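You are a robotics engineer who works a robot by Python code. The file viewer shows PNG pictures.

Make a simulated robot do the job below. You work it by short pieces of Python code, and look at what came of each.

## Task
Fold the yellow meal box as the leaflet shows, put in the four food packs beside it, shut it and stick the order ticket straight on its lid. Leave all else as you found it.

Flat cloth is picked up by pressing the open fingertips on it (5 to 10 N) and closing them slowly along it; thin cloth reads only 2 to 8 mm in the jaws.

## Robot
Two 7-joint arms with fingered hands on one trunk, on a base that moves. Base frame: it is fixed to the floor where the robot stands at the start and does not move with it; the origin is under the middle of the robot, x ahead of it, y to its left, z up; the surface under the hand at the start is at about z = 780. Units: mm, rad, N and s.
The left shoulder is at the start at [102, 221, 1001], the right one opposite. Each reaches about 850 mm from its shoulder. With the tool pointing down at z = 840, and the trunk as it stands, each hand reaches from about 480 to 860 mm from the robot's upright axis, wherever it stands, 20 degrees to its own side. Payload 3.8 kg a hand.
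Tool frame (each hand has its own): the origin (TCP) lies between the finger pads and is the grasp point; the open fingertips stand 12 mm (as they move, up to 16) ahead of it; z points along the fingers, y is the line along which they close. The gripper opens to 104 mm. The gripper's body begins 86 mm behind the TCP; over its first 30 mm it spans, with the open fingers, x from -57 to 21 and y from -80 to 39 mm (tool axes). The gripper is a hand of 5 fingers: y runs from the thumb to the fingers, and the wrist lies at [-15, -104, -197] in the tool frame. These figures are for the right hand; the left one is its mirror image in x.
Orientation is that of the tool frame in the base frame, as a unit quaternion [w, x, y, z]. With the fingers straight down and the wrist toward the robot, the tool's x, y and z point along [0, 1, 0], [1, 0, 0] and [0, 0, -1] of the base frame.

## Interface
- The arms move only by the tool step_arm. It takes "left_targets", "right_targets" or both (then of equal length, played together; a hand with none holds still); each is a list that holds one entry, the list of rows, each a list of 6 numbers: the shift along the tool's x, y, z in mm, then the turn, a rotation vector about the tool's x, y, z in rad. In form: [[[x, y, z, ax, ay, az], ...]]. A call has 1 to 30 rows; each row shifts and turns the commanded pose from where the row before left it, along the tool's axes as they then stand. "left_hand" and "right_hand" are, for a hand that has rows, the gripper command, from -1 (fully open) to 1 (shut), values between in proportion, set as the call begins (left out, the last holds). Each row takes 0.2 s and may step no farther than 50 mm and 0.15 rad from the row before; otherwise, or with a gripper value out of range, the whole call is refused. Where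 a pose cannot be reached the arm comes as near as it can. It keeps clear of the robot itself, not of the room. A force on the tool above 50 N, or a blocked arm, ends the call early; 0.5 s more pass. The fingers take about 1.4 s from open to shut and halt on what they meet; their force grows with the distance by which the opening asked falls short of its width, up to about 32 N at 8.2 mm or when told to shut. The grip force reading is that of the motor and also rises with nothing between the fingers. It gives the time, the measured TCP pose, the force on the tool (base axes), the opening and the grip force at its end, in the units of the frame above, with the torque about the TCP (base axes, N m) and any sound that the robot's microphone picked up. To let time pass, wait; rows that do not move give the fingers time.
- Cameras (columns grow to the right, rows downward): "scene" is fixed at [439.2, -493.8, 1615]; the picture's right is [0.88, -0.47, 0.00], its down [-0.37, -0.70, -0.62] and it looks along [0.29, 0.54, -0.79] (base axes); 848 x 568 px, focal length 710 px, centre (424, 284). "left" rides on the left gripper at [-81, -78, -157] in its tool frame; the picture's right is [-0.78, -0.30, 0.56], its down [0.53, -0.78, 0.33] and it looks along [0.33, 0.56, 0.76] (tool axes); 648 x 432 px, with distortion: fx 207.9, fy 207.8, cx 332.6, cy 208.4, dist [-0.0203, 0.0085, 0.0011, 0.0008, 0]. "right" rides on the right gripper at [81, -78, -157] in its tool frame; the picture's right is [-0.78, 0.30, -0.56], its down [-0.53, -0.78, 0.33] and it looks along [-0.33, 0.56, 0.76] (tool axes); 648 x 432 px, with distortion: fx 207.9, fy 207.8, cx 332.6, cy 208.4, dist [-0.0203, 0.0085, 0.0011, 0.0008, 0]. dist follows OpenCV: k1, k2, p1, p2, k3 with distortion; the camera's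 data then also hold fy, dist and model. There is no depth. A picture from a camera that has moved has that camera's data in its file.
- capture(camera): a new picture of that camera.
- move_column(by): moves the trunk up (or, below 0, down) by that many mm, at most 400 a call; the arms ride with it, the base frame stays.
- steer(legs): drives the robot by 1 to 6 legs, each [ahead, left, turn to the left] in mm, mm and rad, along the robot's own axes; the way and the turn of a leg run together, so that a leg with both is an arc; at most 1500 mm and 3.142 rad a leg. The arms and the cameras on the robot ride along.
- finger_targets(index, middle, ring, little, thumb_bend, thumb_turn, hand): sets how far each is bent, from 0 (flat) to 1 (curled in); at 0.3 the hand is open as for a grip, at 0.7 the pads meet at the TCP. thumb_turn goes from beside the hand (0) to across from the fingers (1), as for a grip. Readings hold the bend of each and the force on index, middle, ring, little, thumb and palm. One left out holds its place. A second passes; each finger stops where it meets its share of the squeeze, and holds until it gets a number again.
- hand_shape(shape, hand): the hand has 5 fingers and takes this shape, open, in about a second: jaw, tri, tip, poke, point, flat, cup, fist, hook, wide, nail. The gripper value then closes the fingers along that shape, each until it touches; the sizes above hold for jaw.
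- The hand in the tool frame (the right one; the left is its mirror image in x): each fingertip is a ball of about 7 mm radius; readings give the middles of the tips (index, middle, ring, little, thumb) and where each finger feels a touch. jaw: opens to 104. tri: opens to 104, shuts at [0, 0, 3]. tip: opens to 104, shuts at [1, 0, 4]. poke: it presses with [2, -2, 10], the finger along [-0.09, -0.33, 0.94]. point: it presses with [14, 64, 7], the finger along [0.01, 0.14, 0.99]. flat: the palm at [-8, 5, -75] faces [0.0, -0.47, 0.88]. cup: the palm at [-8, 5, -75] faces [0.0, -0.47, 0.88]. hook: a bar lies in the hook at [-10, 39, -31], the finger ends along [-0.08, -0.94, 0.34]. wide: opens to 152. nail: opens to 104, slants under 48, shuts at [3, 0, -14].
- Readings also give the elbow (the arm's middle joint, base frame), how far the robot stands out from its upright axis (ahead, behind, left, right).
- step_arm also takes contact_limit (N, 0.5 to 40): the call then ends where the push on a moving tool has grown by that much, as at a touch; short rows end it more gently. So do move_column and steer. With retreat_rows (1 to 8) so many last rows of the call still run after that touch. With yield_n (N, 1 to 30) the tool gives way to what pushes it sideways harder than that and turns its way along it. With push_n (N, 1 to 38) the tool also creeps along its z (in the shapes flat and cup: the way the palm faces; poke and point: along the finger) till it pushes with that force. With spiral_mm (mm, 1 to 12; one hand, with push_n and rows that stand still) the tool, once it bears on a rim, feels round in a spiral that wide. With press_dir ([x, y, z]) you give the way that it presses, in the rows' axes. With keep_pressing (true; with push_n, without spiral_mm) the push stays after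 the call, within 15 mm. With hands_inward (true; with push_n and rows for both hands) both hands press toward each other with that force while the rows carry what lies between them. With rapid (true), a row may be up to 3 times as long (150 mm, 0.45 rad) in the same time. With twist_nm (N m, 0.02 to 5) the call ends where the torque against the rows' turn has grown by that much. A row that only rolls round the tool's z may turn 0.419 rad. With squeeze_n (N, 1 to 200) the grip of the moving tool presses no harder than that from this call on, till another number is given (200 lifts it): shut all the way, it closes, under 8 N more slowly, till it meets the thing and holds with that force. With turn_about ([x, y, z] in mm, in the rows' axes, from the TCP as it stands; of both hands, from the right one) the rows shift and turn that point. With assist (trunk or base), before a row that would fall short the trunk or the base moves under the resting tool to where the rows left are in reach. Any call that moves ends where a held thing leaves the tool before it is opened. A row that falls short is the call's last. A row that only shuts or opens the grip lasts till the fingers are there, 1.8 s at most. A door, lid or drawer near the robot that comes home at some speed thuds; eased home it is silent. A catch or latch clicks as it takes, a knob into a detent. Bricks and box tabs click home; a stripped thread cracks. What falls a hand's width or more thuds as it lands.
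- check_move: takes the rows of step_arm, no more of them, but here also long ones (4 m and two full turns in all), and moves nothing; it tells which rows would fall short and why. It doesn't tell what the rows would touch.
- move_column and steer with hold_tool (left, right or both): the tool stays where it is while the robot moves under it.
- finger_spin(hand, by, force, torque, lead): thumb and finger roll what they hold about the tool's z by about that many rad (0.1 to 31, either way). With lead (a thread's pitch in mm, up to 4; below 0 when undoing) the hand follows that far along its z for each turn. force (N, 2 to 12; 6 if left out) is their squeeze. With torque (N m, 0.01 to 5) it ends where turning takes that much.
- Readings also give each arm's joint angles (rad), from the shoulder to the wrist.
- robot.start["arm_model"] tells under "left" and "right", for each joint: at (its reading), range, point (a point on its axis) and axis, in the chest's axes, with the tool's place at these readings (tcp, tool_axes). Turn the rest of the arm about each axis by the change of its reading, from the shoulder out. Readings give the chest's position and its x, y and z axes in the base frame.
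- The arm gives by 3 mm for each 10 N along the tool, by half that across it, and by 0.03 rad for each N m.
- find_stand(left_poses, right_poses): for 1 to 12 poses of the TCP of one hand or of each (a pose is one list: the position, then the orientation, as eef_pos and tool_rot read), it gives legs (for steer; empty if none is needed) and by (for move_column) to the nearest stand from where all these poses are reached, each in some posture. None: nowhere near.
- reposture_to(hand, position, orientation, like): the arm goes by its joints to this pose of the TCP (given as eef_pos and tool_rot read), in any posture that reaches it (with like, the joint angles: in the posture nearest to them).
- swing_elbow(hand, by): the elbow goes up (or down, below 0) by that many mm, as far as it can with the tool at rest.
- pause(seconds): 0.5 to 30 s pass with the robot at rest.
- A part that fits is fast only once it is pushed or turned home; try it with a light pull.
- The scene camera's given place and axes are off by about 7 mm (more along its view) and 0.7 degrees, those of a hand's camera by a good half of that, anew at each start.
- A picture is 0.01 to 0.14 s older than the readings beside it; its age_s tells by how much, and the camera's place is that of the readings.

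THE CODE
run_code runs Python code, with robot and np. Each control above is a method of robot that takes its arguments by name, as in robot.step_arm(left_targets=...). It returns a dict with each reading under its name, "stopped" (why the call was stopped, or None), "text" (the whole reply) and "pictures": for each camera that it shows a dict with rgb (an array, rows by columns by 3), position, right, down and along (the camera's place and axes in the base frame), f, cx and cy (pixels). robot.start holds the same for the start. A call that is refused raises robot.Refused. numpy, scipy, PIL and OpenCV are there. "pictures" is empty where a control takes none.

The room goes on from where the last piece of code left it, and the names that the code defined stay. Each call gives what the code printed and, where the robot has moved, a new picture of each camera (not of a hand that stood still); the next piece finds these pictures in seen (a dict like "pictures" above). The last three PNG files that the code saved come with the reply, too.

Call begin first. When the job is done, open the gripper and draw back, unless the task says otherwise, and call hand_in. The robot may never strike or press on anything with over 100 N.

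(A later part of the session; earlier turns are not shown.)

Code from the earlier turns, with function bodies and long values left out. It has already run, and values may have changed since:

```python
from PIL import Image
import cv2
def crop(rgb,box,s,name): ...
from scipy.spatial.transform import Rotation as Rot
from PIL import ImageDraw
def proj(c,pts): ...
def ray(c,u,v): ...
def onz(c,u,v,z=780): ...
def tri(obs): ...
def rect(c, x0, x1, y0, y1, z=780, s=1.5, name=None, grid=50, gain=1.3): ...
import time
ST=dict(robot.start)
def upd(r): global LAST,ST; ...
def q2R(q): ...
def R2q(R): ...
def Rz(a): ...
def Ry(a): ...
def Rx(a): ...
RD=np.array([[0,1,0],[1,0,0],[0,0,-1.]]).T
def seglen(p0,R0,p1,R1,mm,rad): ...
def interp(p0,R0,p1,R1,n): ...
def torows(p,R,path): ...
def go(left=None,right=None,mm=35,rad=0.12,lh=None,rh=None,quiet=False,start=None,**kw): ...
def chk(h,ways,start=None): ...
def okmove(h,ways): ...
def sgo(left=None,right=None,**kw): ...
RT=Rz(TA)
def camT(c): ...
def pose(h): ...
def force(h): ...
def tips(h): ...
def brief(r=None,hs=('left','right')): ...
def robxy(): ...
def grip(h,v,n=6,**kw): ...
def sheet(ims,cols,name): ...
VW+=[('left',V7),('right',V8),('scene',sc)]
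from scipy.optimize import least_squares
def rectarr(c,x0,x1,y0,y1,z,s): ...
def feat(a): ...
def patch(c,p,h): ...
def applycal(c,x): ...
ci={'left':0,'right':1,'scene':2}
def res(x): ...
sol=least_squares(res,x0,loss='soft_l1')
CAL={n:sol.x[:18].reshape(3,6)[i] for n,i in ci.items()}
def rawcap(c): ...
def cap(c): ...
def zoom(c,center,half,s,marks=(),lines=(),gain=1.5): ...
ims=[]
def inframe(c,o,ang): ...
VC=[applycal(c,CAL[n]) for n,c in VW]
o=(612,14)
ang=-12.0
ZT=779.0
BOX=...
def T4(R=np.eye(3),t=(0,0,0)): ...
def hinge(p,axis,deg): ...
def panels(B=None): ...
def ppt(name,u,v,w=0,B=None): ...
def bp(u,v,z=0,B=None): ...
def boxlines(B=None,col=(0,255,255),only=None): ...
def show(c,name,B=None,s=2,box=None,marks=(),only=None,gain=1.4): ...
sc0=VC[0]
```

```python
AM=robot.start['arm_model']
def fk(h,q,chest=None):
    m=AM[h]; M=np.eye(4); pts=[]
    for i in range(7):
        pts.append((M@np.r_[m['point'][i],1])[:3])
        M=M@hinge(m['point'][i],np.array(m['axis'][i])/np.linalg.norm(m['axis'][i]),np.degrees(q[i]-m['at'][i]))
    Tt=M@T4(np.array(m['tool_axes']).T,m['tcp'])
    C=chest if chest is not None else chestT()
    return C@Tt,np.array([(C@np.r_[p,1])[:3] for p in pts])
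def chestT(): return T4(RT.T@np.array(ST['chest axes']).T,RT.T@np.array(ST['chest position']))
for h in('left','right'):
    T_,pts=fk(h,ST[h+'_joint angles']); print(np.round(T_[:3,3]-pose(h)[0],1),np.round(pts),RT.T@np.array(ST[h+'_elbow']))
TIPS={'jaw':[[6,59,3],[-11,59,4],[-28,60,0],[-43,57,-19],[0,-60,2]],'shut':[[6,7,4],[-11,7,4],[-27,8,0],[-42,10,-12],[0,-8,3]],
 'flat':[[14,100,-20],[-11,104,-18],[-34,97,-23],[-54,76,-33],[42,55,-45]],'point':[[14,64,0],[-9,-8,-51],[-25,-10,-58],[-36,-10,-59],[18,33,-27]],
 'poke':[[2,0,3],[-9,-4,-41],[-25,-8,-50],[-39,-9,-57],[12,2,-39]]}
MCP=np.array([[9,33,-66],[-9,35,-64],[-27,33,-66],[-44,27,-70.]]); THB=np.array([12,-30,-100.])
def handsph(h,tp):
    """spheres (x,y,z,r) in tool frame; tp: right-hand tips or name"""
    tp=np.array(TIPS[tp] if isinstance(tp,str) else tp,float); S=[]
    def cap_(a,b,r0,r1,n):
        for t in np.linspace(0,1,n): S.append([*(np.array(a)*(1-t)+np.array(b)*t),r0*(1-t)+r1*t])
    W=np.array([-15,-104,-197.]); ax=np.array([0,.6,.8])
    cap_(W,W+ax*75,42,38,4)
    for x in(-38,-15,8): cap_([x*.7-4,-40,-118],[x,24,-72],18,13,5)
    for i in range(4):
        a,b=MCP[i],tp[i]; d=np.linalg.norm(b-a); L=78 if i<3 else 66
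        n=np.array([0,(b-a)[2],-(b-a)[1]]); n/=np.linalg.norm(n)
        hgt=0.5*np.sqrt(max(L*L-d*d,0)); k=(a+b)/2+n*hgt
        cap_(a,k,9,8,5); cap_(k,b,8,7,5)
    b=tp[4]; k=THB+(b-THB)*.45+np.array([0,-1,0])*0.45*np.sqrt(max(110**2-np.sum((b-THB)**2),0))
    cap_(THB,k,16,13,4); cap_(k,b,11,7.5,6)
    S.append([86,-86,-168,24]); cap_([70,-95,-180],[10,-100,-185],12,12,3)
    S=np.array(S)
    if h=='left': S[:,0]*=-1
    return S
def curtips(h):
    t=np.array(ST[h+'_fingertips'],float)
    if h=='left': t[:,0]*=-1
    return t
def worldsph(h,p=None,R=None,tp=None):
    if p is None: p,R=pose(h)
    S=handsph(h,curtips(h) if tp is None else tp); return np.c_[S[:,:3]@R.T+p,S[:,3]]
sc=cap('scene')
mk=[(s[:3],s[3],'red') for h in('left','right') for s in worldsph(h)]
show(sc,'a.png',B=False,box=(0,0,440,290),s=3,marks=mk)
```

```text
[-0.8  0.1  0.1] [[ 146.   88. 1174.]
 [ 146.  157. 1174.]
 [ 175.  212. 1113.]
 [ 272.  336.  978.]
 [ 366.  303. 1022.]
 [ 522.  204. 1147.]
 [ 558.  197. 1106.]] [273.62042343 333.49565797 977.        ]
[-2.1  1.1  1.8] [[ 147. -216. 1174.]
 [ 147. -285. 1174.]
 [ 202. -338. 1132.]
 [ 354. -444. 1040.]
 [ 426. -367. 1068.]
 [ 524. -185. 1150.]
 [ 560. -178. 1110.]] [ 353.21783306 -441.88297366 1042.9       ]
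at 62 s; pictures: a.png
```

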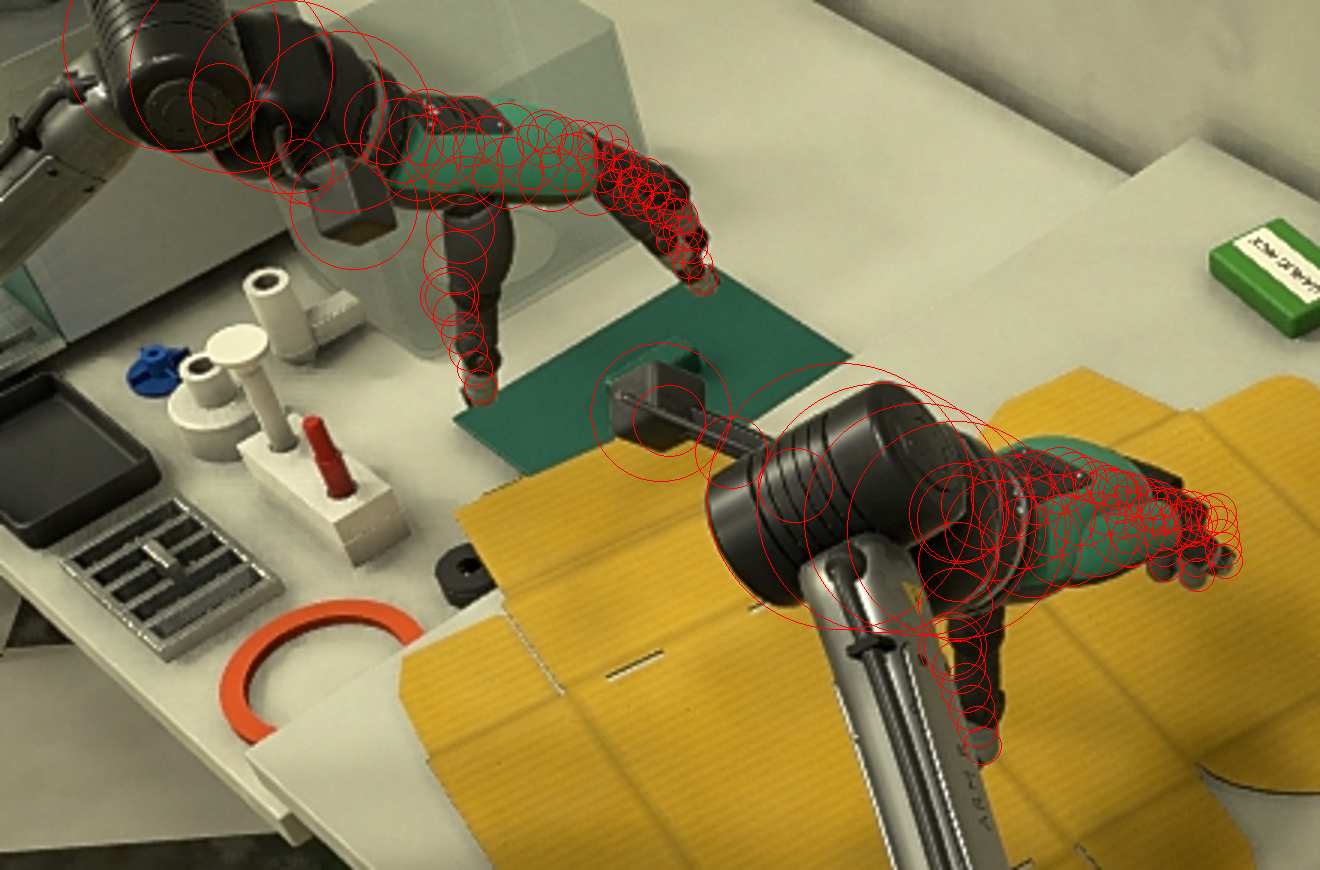

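```python
THB=np.array([6,-36,-94.])
def mir(h,t):
    t=np.array(t,float).copy()
    if h=='left': t[...,0]*=-1
    return t
def at(tip,R,tt): return (np.array(tip,float)-R@np.array(tt,float),R)
def basepose(w): return [float(x) for x in RT@np.array(w[0],float)]+R2q(RT@w[1])
def stand(left=None,right=None):
    a={}
    if left: a['left_poses']=[basepose(w) for w in left]
    if right: a['right_poses']=[basepose(w) for w in right]
    return robot.find_stand(**a)['text']
B1=dict(BOX,a=505,b=45,yaw=15)
FL=mir('left',[-11,104,-18])
Rp=Rz(-25)@Ry(-18)@RD
ways=[at(ppt('front',-79-55,50,-8.5,dict(B1,front=t)),Rp,FL) for t in(-15,30,60,90,125)]
hold=[(bp(25,-25,12,B1),Rz(15+45)@RD),(bp(25,-25,12),Rz(-12+45)@RD)]
print([np.round(w[0]) for w in ways],[np.round(w[0]) for w in hold])
print(stand(ways,hold)); print(robxy())
```

```text
[array([277.,  89., 708.]), array([276.,  89., 751.]), array([293.,  93., 774.]), array([318., 100., 786.]), array([350., 109., 781.])] [array([536.,  27., 791.]), array([626., -15., 791.])]
legs: [[75.0, -75.0, 0.0]]
by: 0.0
(np.float64(105.24921589549632), np.float64(-65.72102063558665), np.float64(-0.04540671382961037))
at 62 s; pictures: scene
```

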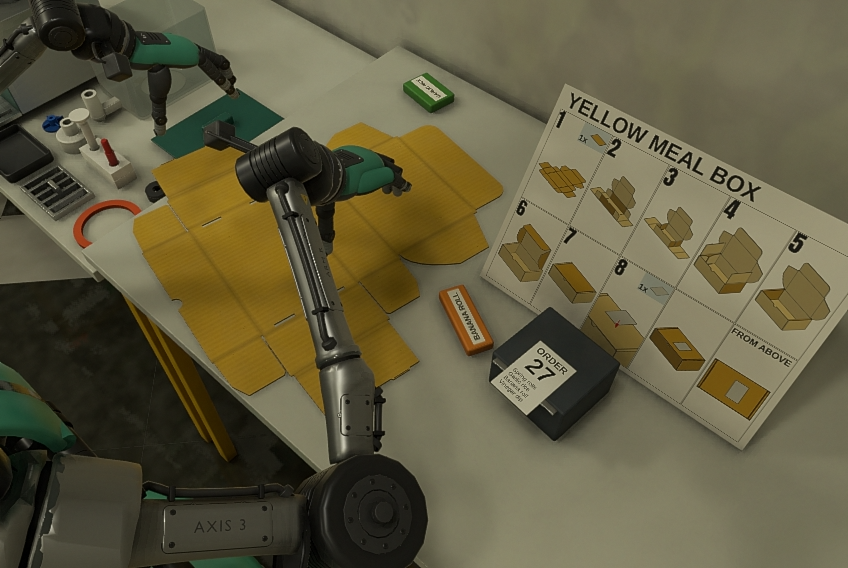

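```python
def chest_at(a,b,hd,tr):
    # tr = trunk height above its lowest place (100 at the start)
    f=(tr-100)/150; x=64.9+f*(4.5-64.9); z=1014.7+f*(1178.1-1014.7); pit=18.94+f*(6.57-18.94)
    return T4(Rz(hd),(a,b,0))@T4(Ry(pit),(x,0,z))
def fkfast(h,q):
    m=AM[h]; M=np.eye(4); P=[];A=[]
    for i in range(7):
        ax=np.array(m['axis'][i]);ax=ax/np.linalg.norm(ax); p=np.array(m['point'][i]); t=q[i]-m['at'][i]
        P.append(M[:3,:3]@p+M[:3,3]);A.append(M[:3,:3]@ax)
        K=np.array([[0,-ax[2],ax[1]],[ax[2],0,-ax[0]],[-ax[1],ax[0],0]]); R=np.eye(3)+np.sin(t)*K+(1-np.cos(t))*K@K
        N=np.eye(4);N[:3,:3]=R;N[:3,3]=p-R@p; M=M@N
    Tt=M@T4(np.array(m['tool_axes']).T,m['tcp']); return Tt,np.array(P),np.array(A)
QN={'left':np.array([1.0,0.7,-0.2,1.7,0.8,-1.2,0.4]),'right':np.array([1.0,0.7,-0.2,1.7,0.8,-1.2,0.4])}
def ik(h,w,C,q0=None,it=80):
    Ci=np.linalg.inv(C); Tg=Ci@T4(w[1],w[0]); rg=np.array(AM[h]['range']); q=np.array(QN[h] if q0 is None else q0,float); mid=rg.mean(1); hw=(rg[:,1]-rg[:,0])/2
    for k in range(it):
        Tt,P,A=fkfast(h,q); e=np.r_[(Tg[:3,3]-Tt[:3,3])/300,Rot.from_matrix(Tg[:3,:3]@Tt[:3,:3].T).as_rotvec()]
        J=np.r_[np.cross(A,Tt[:3,3]-P).T/300,A.T]; Jp=J.T@np.linalg.inv(J@J.T+1e-3*np.eye(6))
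        g=-((q-mid)/hw)**7*0.3-0.03*(q-QN[h])*np.array([1,2,1,0,0,0,0])
        dq=Jp@e+(np.eye(7)-Jp@J)@g*(k<it-15); n=np.abs(dq).max(); q=np.clip(q+dq*min(1,0.3/max(n,1e-9)),rg[:,0],rg[:,1])
    Tt,P,A=fkfast(h,q); err=np.linalg.norm(Tg[:3,3]-Tt[:3,3])+300*np.linalg.norm(Rot.from_matrix(Tg[:3,:3]@Tt[:3,:3].T).as_rotvec())
    mg=np.minimum(q-rg[:,0],rg[:,1]-q); mg[3]=min(rg[3,1]-q[3],q[3]-0.6)
    return q,err,mg.min(),(C[:3,:3]@P.T).T+C[:3,3]
def margin(h,ways,C):
    q=None;m=9
    for w in ways:
        q,e,mg,P=ik(h,w,C,q,40 if q is not None else 70); m=min(m,mg if e<3 else -e/300)
    return m
t0=time.time()
for a in(-200,-130,-60,0):
  for b in(0,80):
    print(a,b,[(tr,round(margin('left',ways[::2],chest_at(a,b,0,tr)),2),round(margin('right',hold,chest_at(a,b,0,tr)),2)) for tr in(100,175,250)])
print(time.time()-t0)
```

```text
-200 0 [(100, np.float64(0.06), np.float64(-0.18)), (175, np.float64(0.28), np.float64(-0.31)), (250, np.float64(0.56), np.float64(-0.46))]
-200 80 [(100, np.float64(0.15), np.float64(-0.1)), (175, np.float64(0.35), np.float64(-0.3)), (250, np.float64(0.63), np.float64(-0.57))]
-130 0 [(100, np.float64(-0.49), np.float64(0.24)), (175, np.float64(0.06), np.float64(-0.02)), (250, np.float64(0.35), np.float64(-0.29))]
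-130 80 [(100, np.float64(-0.15), np.float64(0.36)), (175, np.float64(0.15), np.float64(-0.08)), (250, np.float64(0.43), np.float64(-0.22))]
-60 0 [(100, np.float64(-2.46), np.float64(0.64)), (175, np.float64(-0.34), np.float64(0.5)), (250, np.float64(0.18), np.float64(0.02))]
-60 80 [(100, np.float64(-0.68), np.float64(0.62)), (175, np.float64(-0.03), np.float64(0.6)), (250, np.float64(0.27), np.float64(0.18))]
0 0 [(100, np.float64(-1.87), np.float64(0.61)), (175, np.float64(-0.79), np.float64(0.7)), (250, np.float64(0.08), np.float64(0.55))]
0 80 [(100, np.float64(-1.23), np.float64(0.57)), (175, np.float64(-0.31), np.float64(0.73)), (250, np.float64(0.17), np.float64(0.64))]
4.6575071811676025
at 62 s; pictures: none, as the robot has not moved
```

```python
def drive(a,b,hd=0,**kw):
    x,y,t=robxy(); d=Rz(-t)@np.array([a-x,b-y,0]); legs=[]
    if np.hypot(d[0],d[1])>3: legs.append([float(d[0]),float(d[1]),0])
    if abs(hd-t)>0.5: legs.append([0,0,float(np.radians(hd-t))])
    r=upd(robot.steer(legs=legs,**kw)); print('at',np.round(robxy(),1),r['stopped']); return r
drive(-30,80)
sgo(left=([480,330,980],Rz(-10)@Ry(-18)@RD))
w=(bp(25,-25,45),Rz(-12+45)@RD)
sgo(right=[(w[0]+[0,0,100],w[1]),w])
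print(np.round(tips('right'),1))
r=go(right=(w[0]+[0,0,-40],w[1]),mm=4,contact_limit=3)
print(np.round(tips('right'),1))
```

```text
at [-36.2  80.7  -0.2] None
t 65.3 stopped: None
  left [479.3 328.9 981.3] z [ 0.3  -0.05 -0.95] y [ 0.94 -0.16  0.31] F [ 0.7  0.2 -0.2] w 103.7 ff [0.0, 0.1, 0.0, 0.0, 0.1, 0.0]
t 67.2 stopped: None
  right [625.3 -13.7 823.8] z [-0. -0. -1.] y [ 0.84  0.55 -0.  ] F [-0.2  0.3  0.4] w 98.4 ff [0.0, 0.0, 0.0, 0.1, 0.0, 0.0]
[[670.6  23.2 820.1]
 [681.3   9.8 819.4]
 [690.1  -4.7 822.9]
 [697.9 -19.  842.5]
 [575.7 -46.  822.1]]
t 69.6 stopped: stopped in row 9 (right hand): the force on the tool changed by as much as was asked; the commanded pose now lies on the row's line, as far along as the tool got
  right [627.1 -14.8 795. ] z [ 0.01  0.01 -1.  ] y [0.84 0.55 0.01] F [0.1 0.7 1.2] w 98.4 ff [0.0, 1.1, 0.0, 0.1, 0.0, 0.0]
  > stopped in row 9 (right hand): the force on the tool changed by as much as was asked; the commanded pose now lies on the row's line, as far along as the tool got
  ! right off by 11.0 mm 0.6 deg
[[672.5  22.1 792.2]
 [683.2   8.7 791.5]
 [691.9  -5.8 795. ]
 [699.5 -20.2 814.5]
 [577.6 -47.1 792.4]]
at 70 s; pictures: scene, right, left
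```

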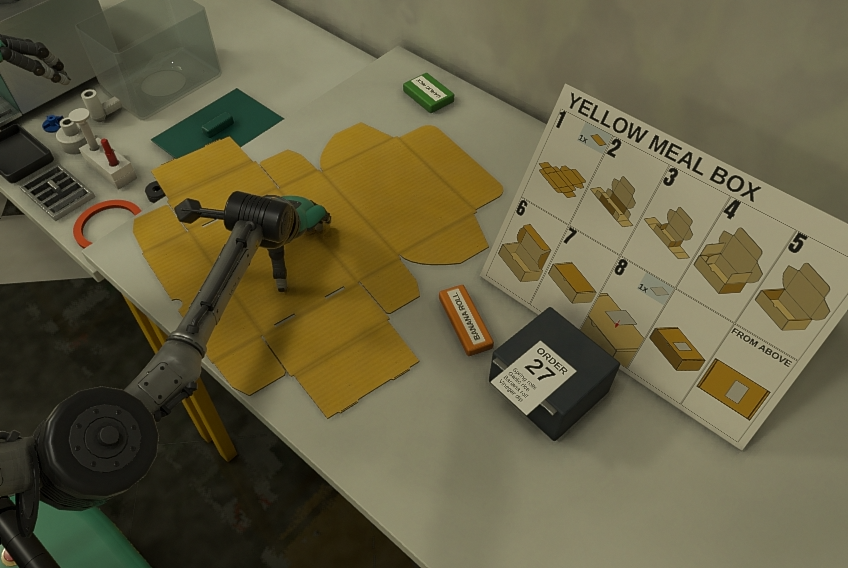

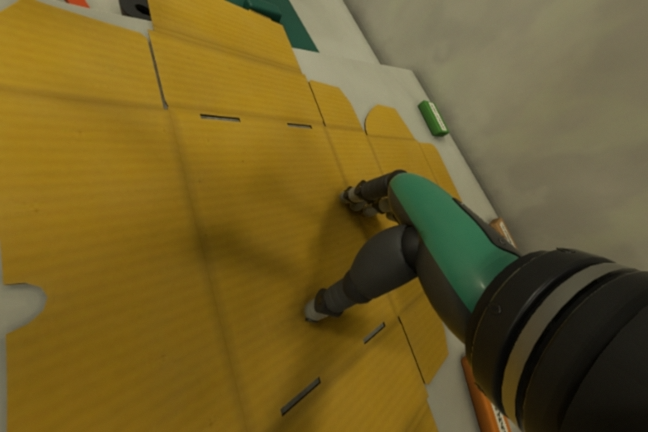

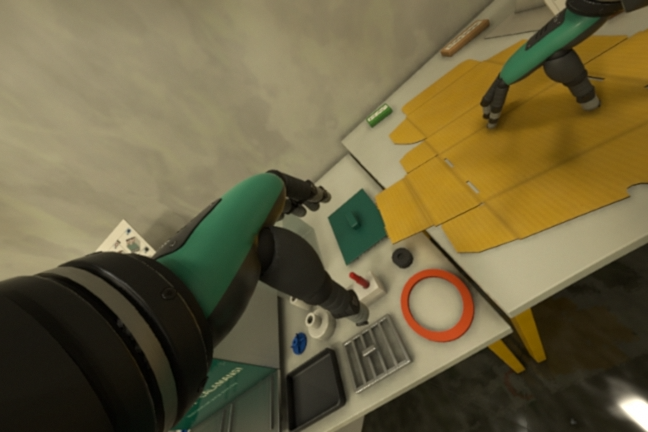

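```python
ZT=780.0; BOX['z']=781.0; B1['z']=781.0
r=upd(robot.step_arm(right_targets=[[[0]*6]*5],push_n=6)); brief(r,('right',))
p,R=pose('right')
tgt=bp(25,-25,0,B1); tgt[2]=p[2]
r=go(right=(tgt,Rz(60)@RD),mm=6,rad=0.03,push_n=6,keep_pressing=True)
BOX.update(B1)
show(cap('scene'),'a.png',box=(20,60,560,440),s=2.3)
```

```text
t 70.7 stopped: None
  right [626.9 -14.8 791.5] z [ 0.02  0.01 -1.  ] y [0.84 0.55 0.02] F [-1.1 -0.7  6.7] w 97.8 ff [0.1, 6.1, 0.1, 0.1, 0.3, 0.0]
t 74.7 stopped: None
  right [537.6  28.7 793.4] z [-0.    0.01 -1.  ] y [0.5  0.86 0.  ] F [ 1.8 -0.9  5.9] w 97.5 ff [0.0, 5.2, 0.0, 0.1, 0.0, 0.1]
  ! right off by 3.0 mm 0.5 deg
at 75 s; pictures: scene, right, a.png
```

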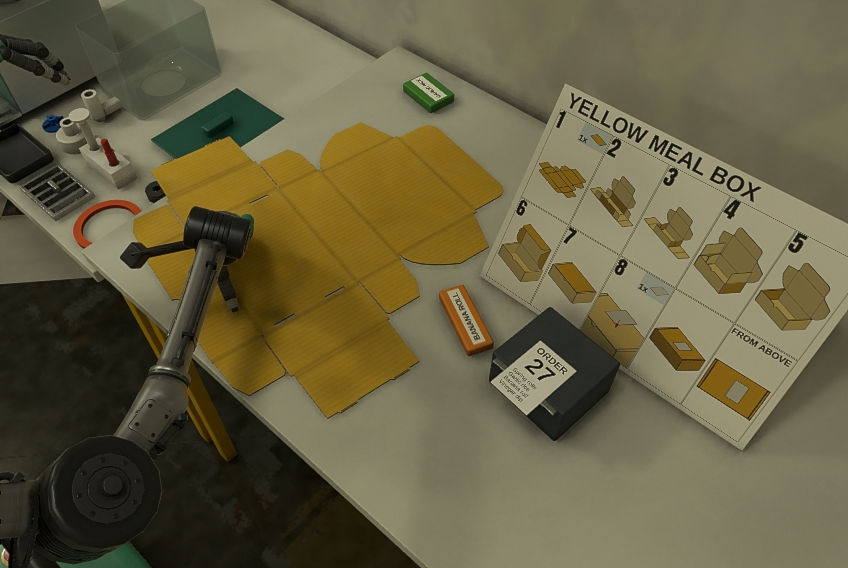

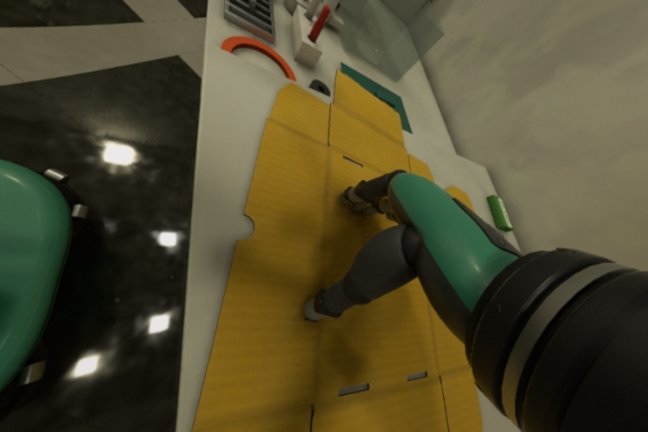

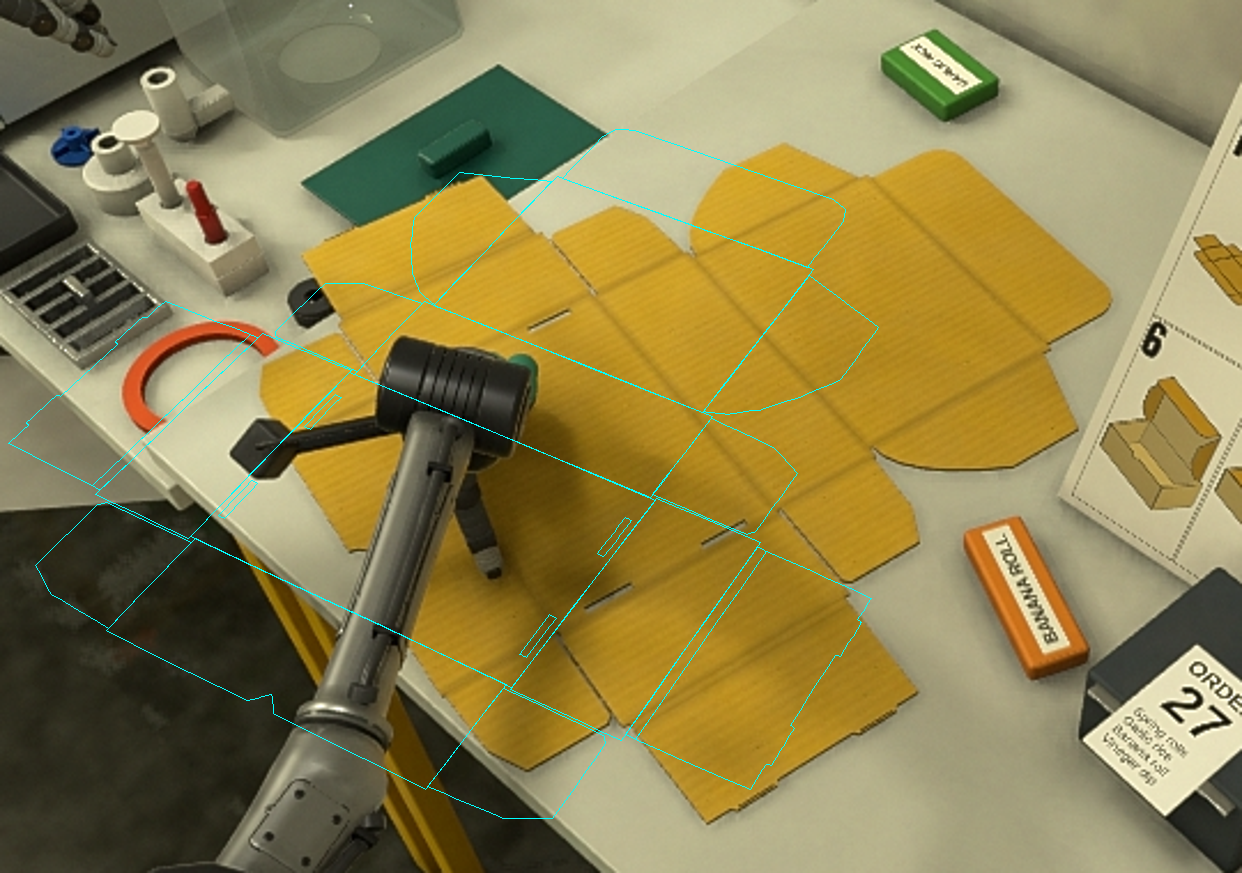

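```python
B0=dict(BOX,a=612-5*np.cos(np.radians(12)),b=14+5*np.sin(np.radians(12)),yaw=-12.0); BOX.update(B0)
def rel(h,d,**kw):
    p,R=pose(h); return go(**{h:(p+np.array(d,float),R)},**kw)
def shape(h,s,wait=1.5):
    upd(robot.hand_shape(shape=s,hand=h))
    if wait: upd(robot.pause(seconds=wait))
rel('right',[0,0,35],quiet=True)
shape('right','wide'); print(ST['right_fingertips'],ST['right_width'])
go(right=(bp(15,0,25),Rz(-12+65)@RD))
print(np.round(tips('right'),1))
r=rel('right',[0,0,-40],mm=4,contact_limit=3)
r=upd(robot.step_arm(right_targets=[[[0]*6]*6],push_n=8)); brief(r,('right',)); print(np.round(tips('right'),1))
```

```text
! right off by 6.5 mm 0.9 deg
[[6.2, 82.9, -14.3], [-11.4, 82.7, -14.4], [-27.1, 83.7, -16.9], [-45.1, 76.1, -36.8], [0.1, -82.9, -15.1]] 151.9
t 80.9 stopped: None
  right [627.7  10.3 806. ] z [ 0.01  0.   -1.  ] y [0.6  0.8  0.01] F [-0.5  0.5  0.8] w 151.9 ff [0.0, 0.0, 0.0, 0.0, 0.0, 0.1]
  ! right off by 6.2 mm 0.4 deg
[[672.6  80.2 820.8]
 [686.5  69.4 821. ]
 [699.6  60.8 823.5]
 [709.3  43.8 843.4]
 [577.5 -55.8 820.6]]
t 83.3 stopped: stopped in row 10 (right hand): the force on the tool changed by as much as was asked; the commanded pose now lies on the row's line, as far along as the tool got
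  right [624.9  14.9 776.6] z [ 0.01  0.   -1.  ] y [0.6  0.8  0.01] F [0.9 0.5 1. ] w 151.9 ff [0.1, 0.7, 0.1, 0.1, 0.4, 0.0]
  > stopped in row 10 (right hand): the force on the tool changed by as much as was asked; the commanded pose now lies on the row's line, as far along as the tool got
  ! right off by 11.9 mm 0.2 deg
t 84.7 stopped: None
  right [626.1  15.4 775.5] z [ 0.01  0.01 -1.  ] y [0.6  0.8  0.01] F [-2.  -1.7  9.6] w 151.9 ff [0.0, 5.4, 0.0, 0.0, 3.7, 0.0]
[[671.   85.2 790.8]
 [684.6  75.3 790.2]
 [698.   65.7 793.7]
 [707.5  48.7 813.6]
 [575.1 -52.2 789.5]]
at 85 s; pictures: scene, right
```

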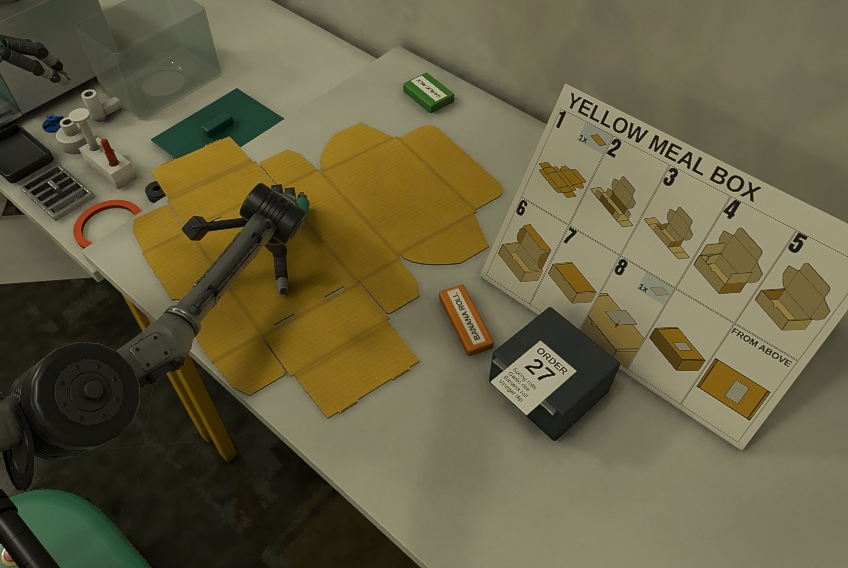

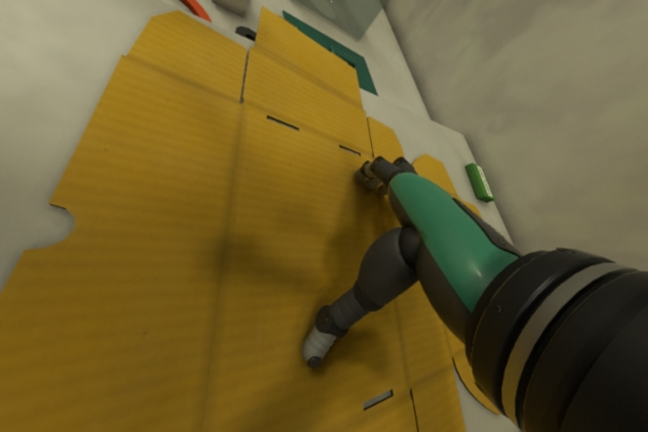

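```python
p,R=pose('right')
def boxmove(Bfrom,Bto,p,R):
    Rr=Rz(Bto['yaw']-Bfrom['yaw']); c0=np.array([Bfrom['a'],Bfrom['b'],0]);c1=np.array([Bto['a'],Bto['b'],0])
    return (Rr@(p-c0)+c1,Rr@R)
def blend(A,B,f): return dict(A,**{k:A[k]*(1-f)+B[k]*f for k in('a','b','yaw')})
Bm=blend(B0,B1,0.33)
r=go(right=boxmove(B0,Bm,p,R),mm=5,rad=0.03,push_n=8)
show(cap('scene'),'a.png',Bm,box=(20,60,560,440),s=2)
```

```text
t 86.7 stopped: None
  right [594.1  27.1 774.2] z [ 0.02  0.01 -1.  ] y [0.47 0.88 0.01] F [ 2.8 -0.3  7.8] w 151.9 ff [0.0, 5.1, 0.0, 0.0, 3.1, 0.0]
at 87 s; pictures: scene, right, a.png
```

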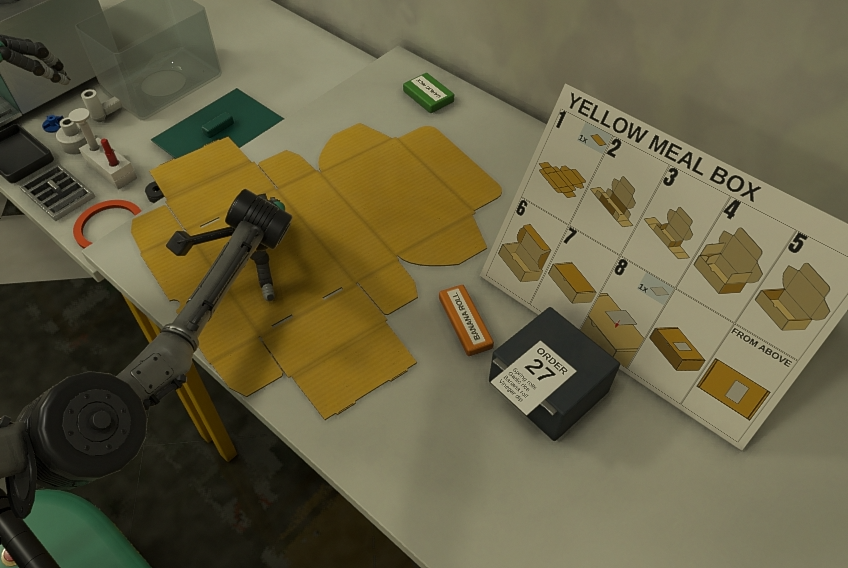

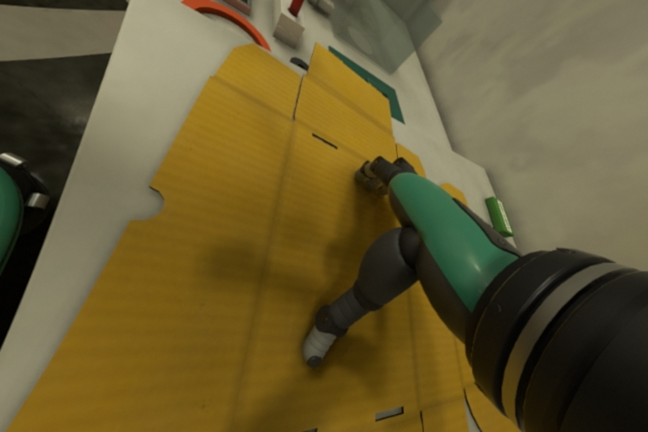

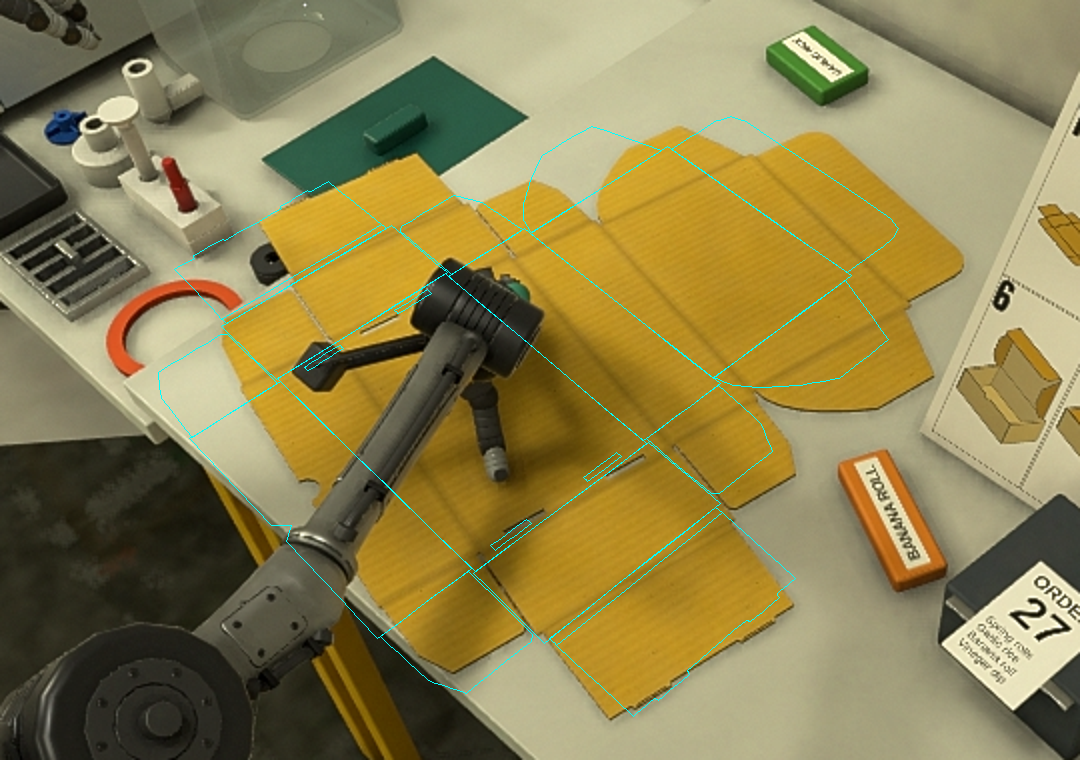

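```python
rel('right',[0,0,60],quiet=True)
shape('right','flat',2); print(ST['right_fingertips'])
FR=np.array(ST['right_fingertips'][1])
Rf=Rz(25)@Ry(-3)@RD
w=at([650,10,810],Rf,FR)
print(worldsph('right',*w)[:,2].min(), np.min(worldsph('right',*w)[:,2]-worldsph('right',*w)[:,3]))
sgo(right=[(w[0]+[0,0,40],w[1]),w])
r=rel('right',[0,0,-40],mm=4,contact_limit=3)
r=rel('right',[0,0,-3],mm=1);print(np.round(tips('right'),1))
for i in range(3):
    r=upd(robot.step_arm(right_targets=[[list(pose('right')[1].T@np.array([-3,1,0.]))+[0,0,0]]*3])); print(np.round(force('right'),1),r['right_finger forces'])
show(cap('scene'),'a.png',B0,box=(20,60,560,440),s=2)
```

```text
! right off by 5.9 mm 0.6 deg
[[11.8, 95.8, -24.7], [-10.0, 106.1, -19.8], [-33.6, 97.0, -23.6], [-55.2, 76.1, -35.5], [40.1, 56.6, -46.7]]
810.0 803.0
t 92.3 stopped: None
  right [548.3 -26.4 783.3] z [ 0.04  0.02 -1.  ] y [0.91 0.42 0.05] F [1.  0.1 0.3] w 95.9 ff [0.0, 0.0, 0.0, 0.1, 0.1, 0.0]
t 94.5 stopped: stopped in row 8 (right hand): the force on the tool changed by as much as was asked; the commanded pose now lies on the row's line, as far along as the tool got
  right [548.3 -26.  759.9] z [ 0.05  0.02 -1.  ] y [0.91 0.42 0.06] F [-0.  -0.9  2.5] w 95.9 ff [0.0, 2.2, 0.0, 0.0, 0.1, 0.1]
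  > stopped in row 8 (right hand): the force on the tool changed by as much as was asked; the commanded pose now lies on the row's line, as far along as the tool got
  ! right off by 16.6 mm 0.5 deg
t 95.6 stopped: None
  right [549.1 -24.7 761.5] z [ 0.06  0.03 -1.  ] y [0.91 0.42 0.07] F [2.3 0.1 5.2] w 95.9 ff [0.0, 5.2, 0.0, 0.0, 0.0, 0.0]
  ! right off by 4.8 mm 0.7 deg
[[629.4  25.4 792.7]
 [649.2   8.4 787.4]
 [650.1 -14.5 792.1]
 [639.  -44.  802. ]
 [580.7  34.  812. ]]
[ 0.3 -0.9  3.6] [0.0, 3.4, 0.1, 0.0, 0.1, 0.1]
[ 0.9 -1.1  4.7] [0.0, 4.7, 0.1, 0.0, 0.1, 0.0]
[1.3 0.3 4.7] [0.1, 4.9, 0.0, 0.0, 0.0, 0.1]
at 99 s; pictures: scene, right, a.png
```

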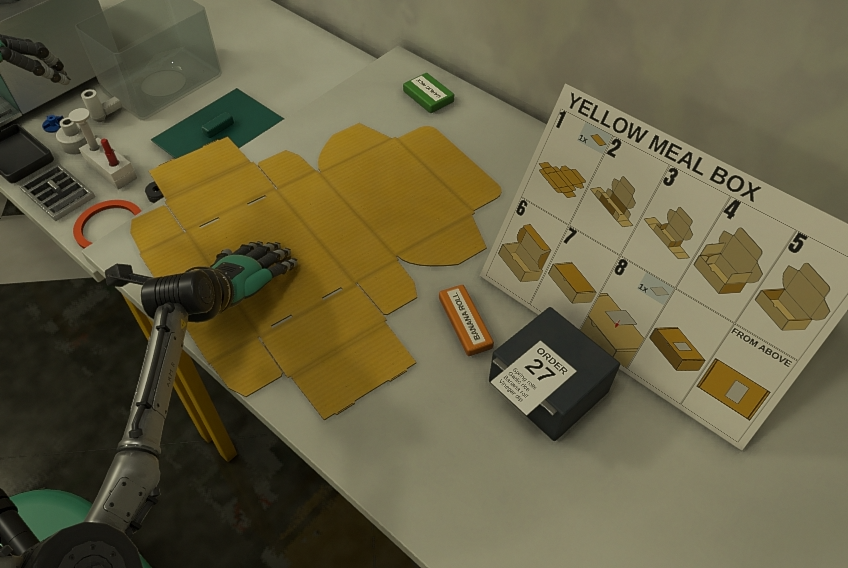

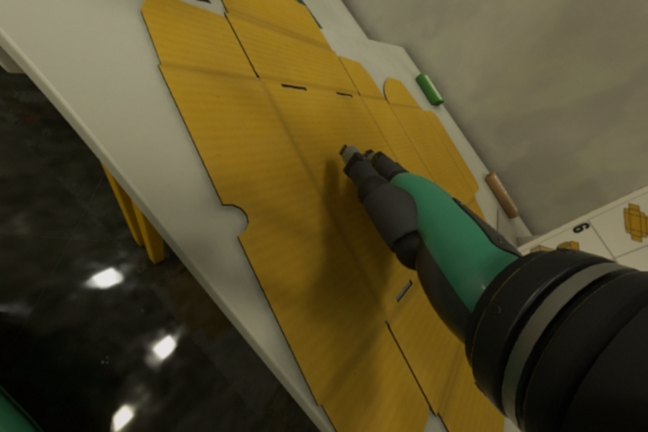

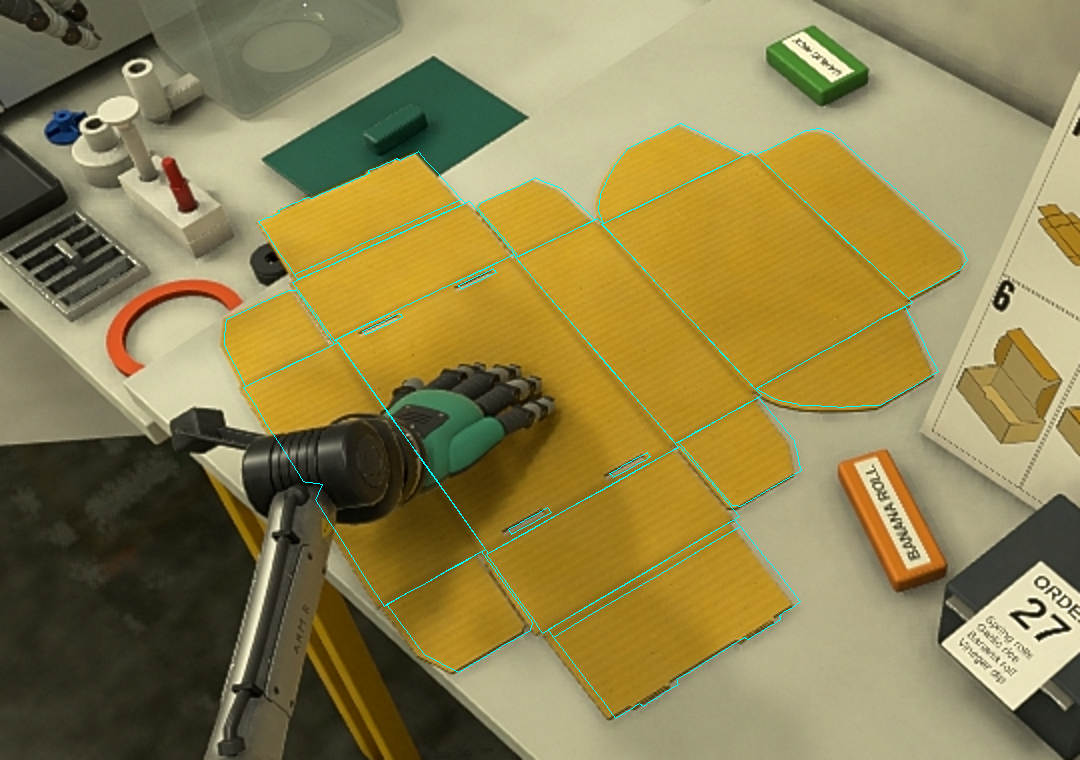

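```python
def ymask(c):
    a=c['rgb'].astype(np.float32); return (a[...,0]-a[...,2])/(a.sum(-1)+20)
def fitbox(cams,keys,B=None,only=None,rng=6,verbose=True):
    """fit by snapping model edges to yellow/non-yellow transitions"""
    B=dict(B or BOX)
    Y=[cv2.GaussianBlur(ymask(c),(0,0),0.8) for c in cams]
    from scipy.ndimage import map_coordinates as mc
    def samples(B):
        pts=[]
        for n,(M,P) in panels(B).items():
            if n.startswith('slot') or (only and n not in only): continue
            P=np.array(P+[P[0]],float)
            for a,b in zip(P[:-1],P[1:]):
                L=np.linalg.norm(b-a)
                if L<12: continue
                for t in np.linspace(.12,.88,max(2,int(L/12))):
                    q=a+(b-a)*t; q2=q+(b-a)/L; pts.append([(M@np.r_[q,0,1])[:3],(M@np.r_[q2,0,1])[:3]])
        return np.array(pts)
    for rg in(rng,rng,3,2):
        S=samples(B); O=[]
        for ci_,(c,y) in enumerate(zip(cams,Y)):
            u=proj(c,S[:,0]);d=proj(c,S[:,1])-u; d/=np.linalg.norm(d,axis=1)[:,None]; nn=np.c_[-d[:,1],d[:,0]]
            ts=np.arange(-rg-2,rg+2.01,.25)
            for i in range(len(S)):
                if np.isnan(u[i]).any() or not(10<u[i,0]<y.shape[1]-10 and 10<u[i,1]<y.shape[0]-10): continue
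                L=u[i]+ts[:,None]*nn[i]; v=mc(y,[L[:,1],L[:,0]],order=1); g=v[12:]-v[:-12]; k=np.argmax(abs(g))
                if abs(g[k])>0.17 and 0<k<len(g)-1: O.append((ci_,i,u[i]+ts[k+6]*nn[i],nn[i]))
        def res(x):
            S=samples(dict(B,**dict(zip(keys,x)))); U=[proj(c,S[:,0]) for c in cams]
            return np.r_[[(U[ci_][i]-q)@n_ for ci_,i,q,n_ in O],(x-x00)*0.02]
        x00=np.array([B[k] for k in keys],float); s=least_squares(res,x00,loss='cauchy',f_scale=0.8); B.update(dict(zip(keys,map(float,s.x))))
    if verbose: print({k:round(B[k],1) for k in keys},'n',len(O),'med',round(float(np.median(abs(s.fun))),2))
    return B
rel('right',[0,0,120],quiet=True)
upd(robot.hand_shape(shape='poke',hand='right')); upd(robot.hand_shape(shape='poke',hand='left'))
drive(50,15)
sgo(left=([650,210,930],Rz(-12)@RD),right=([600,-200,930],Rz(-12)@RD))
cs=[cap('scene'),cap('left'),cap('right')]
for c in cs: fitbox([c],['a','b','yaw'])
BOX.update(fitbox(cs,['a','b','yaw']))
print(ST['left_fingertips'],ST['right_fingertips'])
```

```text
! right off by 3.2 mm 1.1 deg
at [52.5 12.2 -0.1] None
t 105.9 stopped: None
  left [647.7 208.8 930.7] z [-0. -0. -1.] y [ 0.98 -0.2  -0.  ] F [-1.1 -0.4  0.4] w 0.0 ff [0.0, 0.0, 0.0, 0.0, 0.0, 0.0]
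  right [ 597.  -198.   930.9] z [ 0. -0. -1.] y [ 0.98 -0.21  0.  ] F [ 0.9 -0.4  0.4] w 0.0 ff [0.0, 0.0, 0.1, 0.0, 0.0, 0.0]
  ! right off by 3.7 mm 0.2 deg
{'a': 603.4, 'b': 15.9, 'yaw': -12.4} n 180 med 0.28
{'a': 603.2, 'b': 16.4, 'yaw': -12.4} n 107 med 0.74
{'a': 604.2, 'b': 16.9, 'yaw': -12.2} n 101 med 0.25
{'a': 603.6, 'b': 16.4, 'yaw': -12.3} n 390 med 0.5
[[-1.2, 1.3, 1.5], [7.9, -3.8, -47.1], [25.0, -7.3, -55.3], [36.9, -9.2, -62.4], [-5.5, -2.9, -40.9]] [[2.2, 1.5, 3.0], [-9.8, -4.1, -46.9], [-25.3, -8.0, -54.9], [-37.3, -9.8, -61.0], [6.0, -3.3, -41.3]]
at 106 s; pictures: scene, right, left
```

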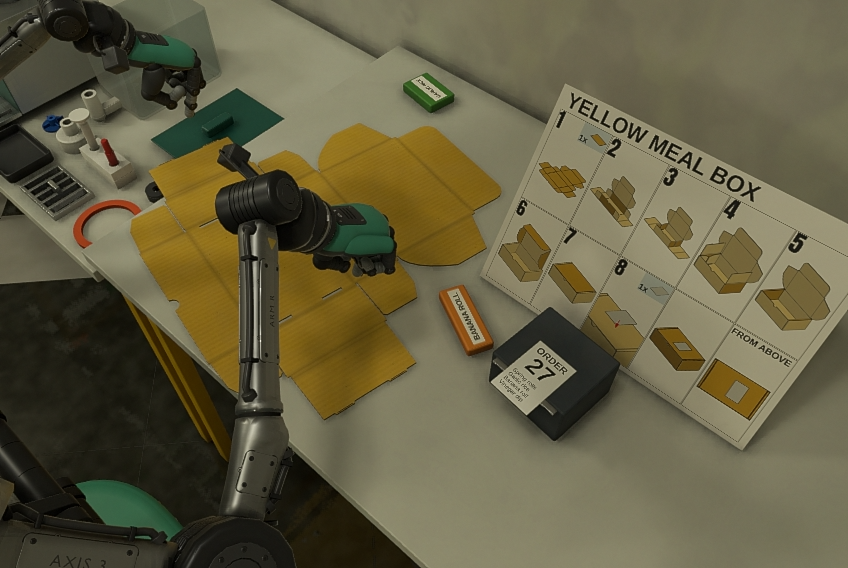

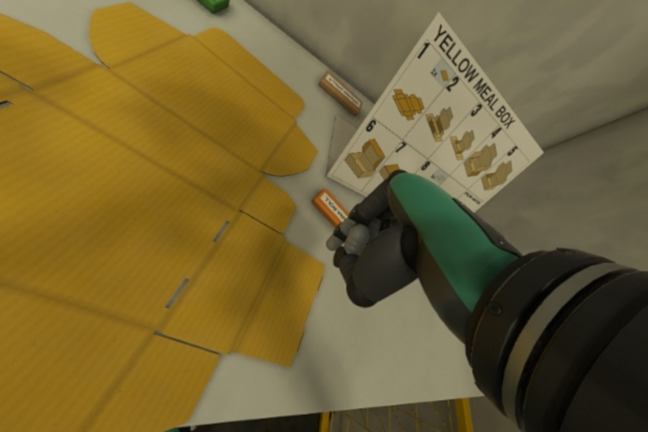

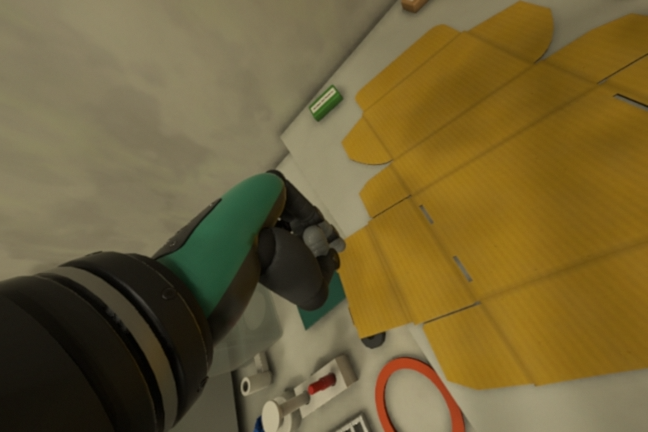

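```python
def fine(left=None,right=None,tol=1.3,n=2,**kw):
    for i in range(n):
        W={h:w for h,w in(('left',left),('right',right)) if w is not None and (np.linalg.norm(pose(h)[0]-w[0])>tol or np.linalg.norm(Rot.from_matrix(pose(h)[1].T@w[1]).as_rotvec())>0.015)}
        if not W: break
        go(**W,quiet=True,**kw)
Rb=Rz(BOX['yaw'])@RD
wl=(bp(92,212,28),Rb); wr=(bp(92,-212,28),Rb)
sgo(left=[(wl[0]+[0,0,50],Rb),wl],right=[(wr[0]+[0,0,50],Rb),wr]); fine(wl,wr)
rel('left',[0,0,-25],mm=3,contact_limit=2); rel('right',[0,0,-25],mm=3,contact_limit=2)
print(tips('left')[0],tips('right')[0])
Ba=dict(BOX); Ba['a']+=14*np.cos(np.radians(12)); Ba['b']-=14*np.sin(np.radians(12))
B2=dict(BOX,a=510,b=8,yaw=0)
Bm=blend(Ba,B2,0.45)
r=go(left=boxmove(Ba,Bm,*pose('left')),right=boxmove(Ba,Bm,*pose('right')),mm=4,rad=0.03,push_n=2)
show(cap('scene'),'a.png',Bm,box=(20,60,560,440),s=2)
```

```text
t 107.7 stopped: None
  left [740.  203.7 808.8] z [ 0.  0. -1.] y [ 0.98 -0.21  0.  ] F [0.4 0.5 0.5] w 0.0 ff [0.1, 0.0, 0.1, 0.0, 0.0, 0.1]
  right [ 648.2 -210.8  807.8] z [-0.  0. -1.] y [ 0.98 -0.21 -0.  ] F [ 0.1 -0.  -0.6] w 0.0 ff [0.1, 0.0, 0.0, 0.1, 0.1, 0.0]
t 110.8 stopped: stopped in row 8 (left hand): the force on the tool changed by as much as was asked; the commanded pose now lies on the row's line, as far along as the tool got
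  left [739.8 203.1 790. ] z [-0.  0. -1.] y [ 0.98 -0.22 -0.  ] F [-0.3 -0.1  0.2] w 0.0 ff [0.0, 0.0, 0.0, 0.0, 0.1, 0.0]
  > stopped in row 8 (left hand): the force on the tool changed by as much as was asked; the commanded pose now lies on the row's line, as far along as the tool got
  ! left off by 8.1 mm 0.0 deg
t 112.9 stopped: stopped in row 8 (right hand): the force on the tool changed by as much as was asked; the commanded pose now lies on the row's line, as far along as the tool got
  right [ 649.1 -211.5  791.4] z [-0.  0. -1.] y [ 0.98 -0.21 -0.  ] F [-1.  -0.2  2.2] w 0.0 ff [1.6, 0.1, 0.1, 0.0, 0.0, 0.0]
  > stopped in row 8 (right hand): the force on the tool changed by as much as was asked; the commanded pose now lies on the row's line, as far along as the tool got
  ! right off by 8.6 mm 0.0 deg
[739.04802416 199.62823744 788.99549308] [ 651.25192981 -209.72360995  787.10223194]
t 116.8 stopped: None
  left [672.7 212.2 794.9] z [ 0.  0. -1.] y [ 0.99 -0.12  0.  ] F [ 0.9 -0.7  1.4] w 0.0 ff [2.4, 0.1, 0.0, 0.0, 0.1, 0.0]
  right [ 622.9 -210.2  790.9] z [-0.  0. -1.] y [ 0.99 -0.12 -0.  ] F [ 0.3 -0.9  0.2] w 0.0 ff [0.7, 0.1, 0.1, 0.1, 0.0, 0.1]
  ! left off by 3.3 mm 0.1 deg
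at 117 s; pictures: scene, right, left, a.png
```

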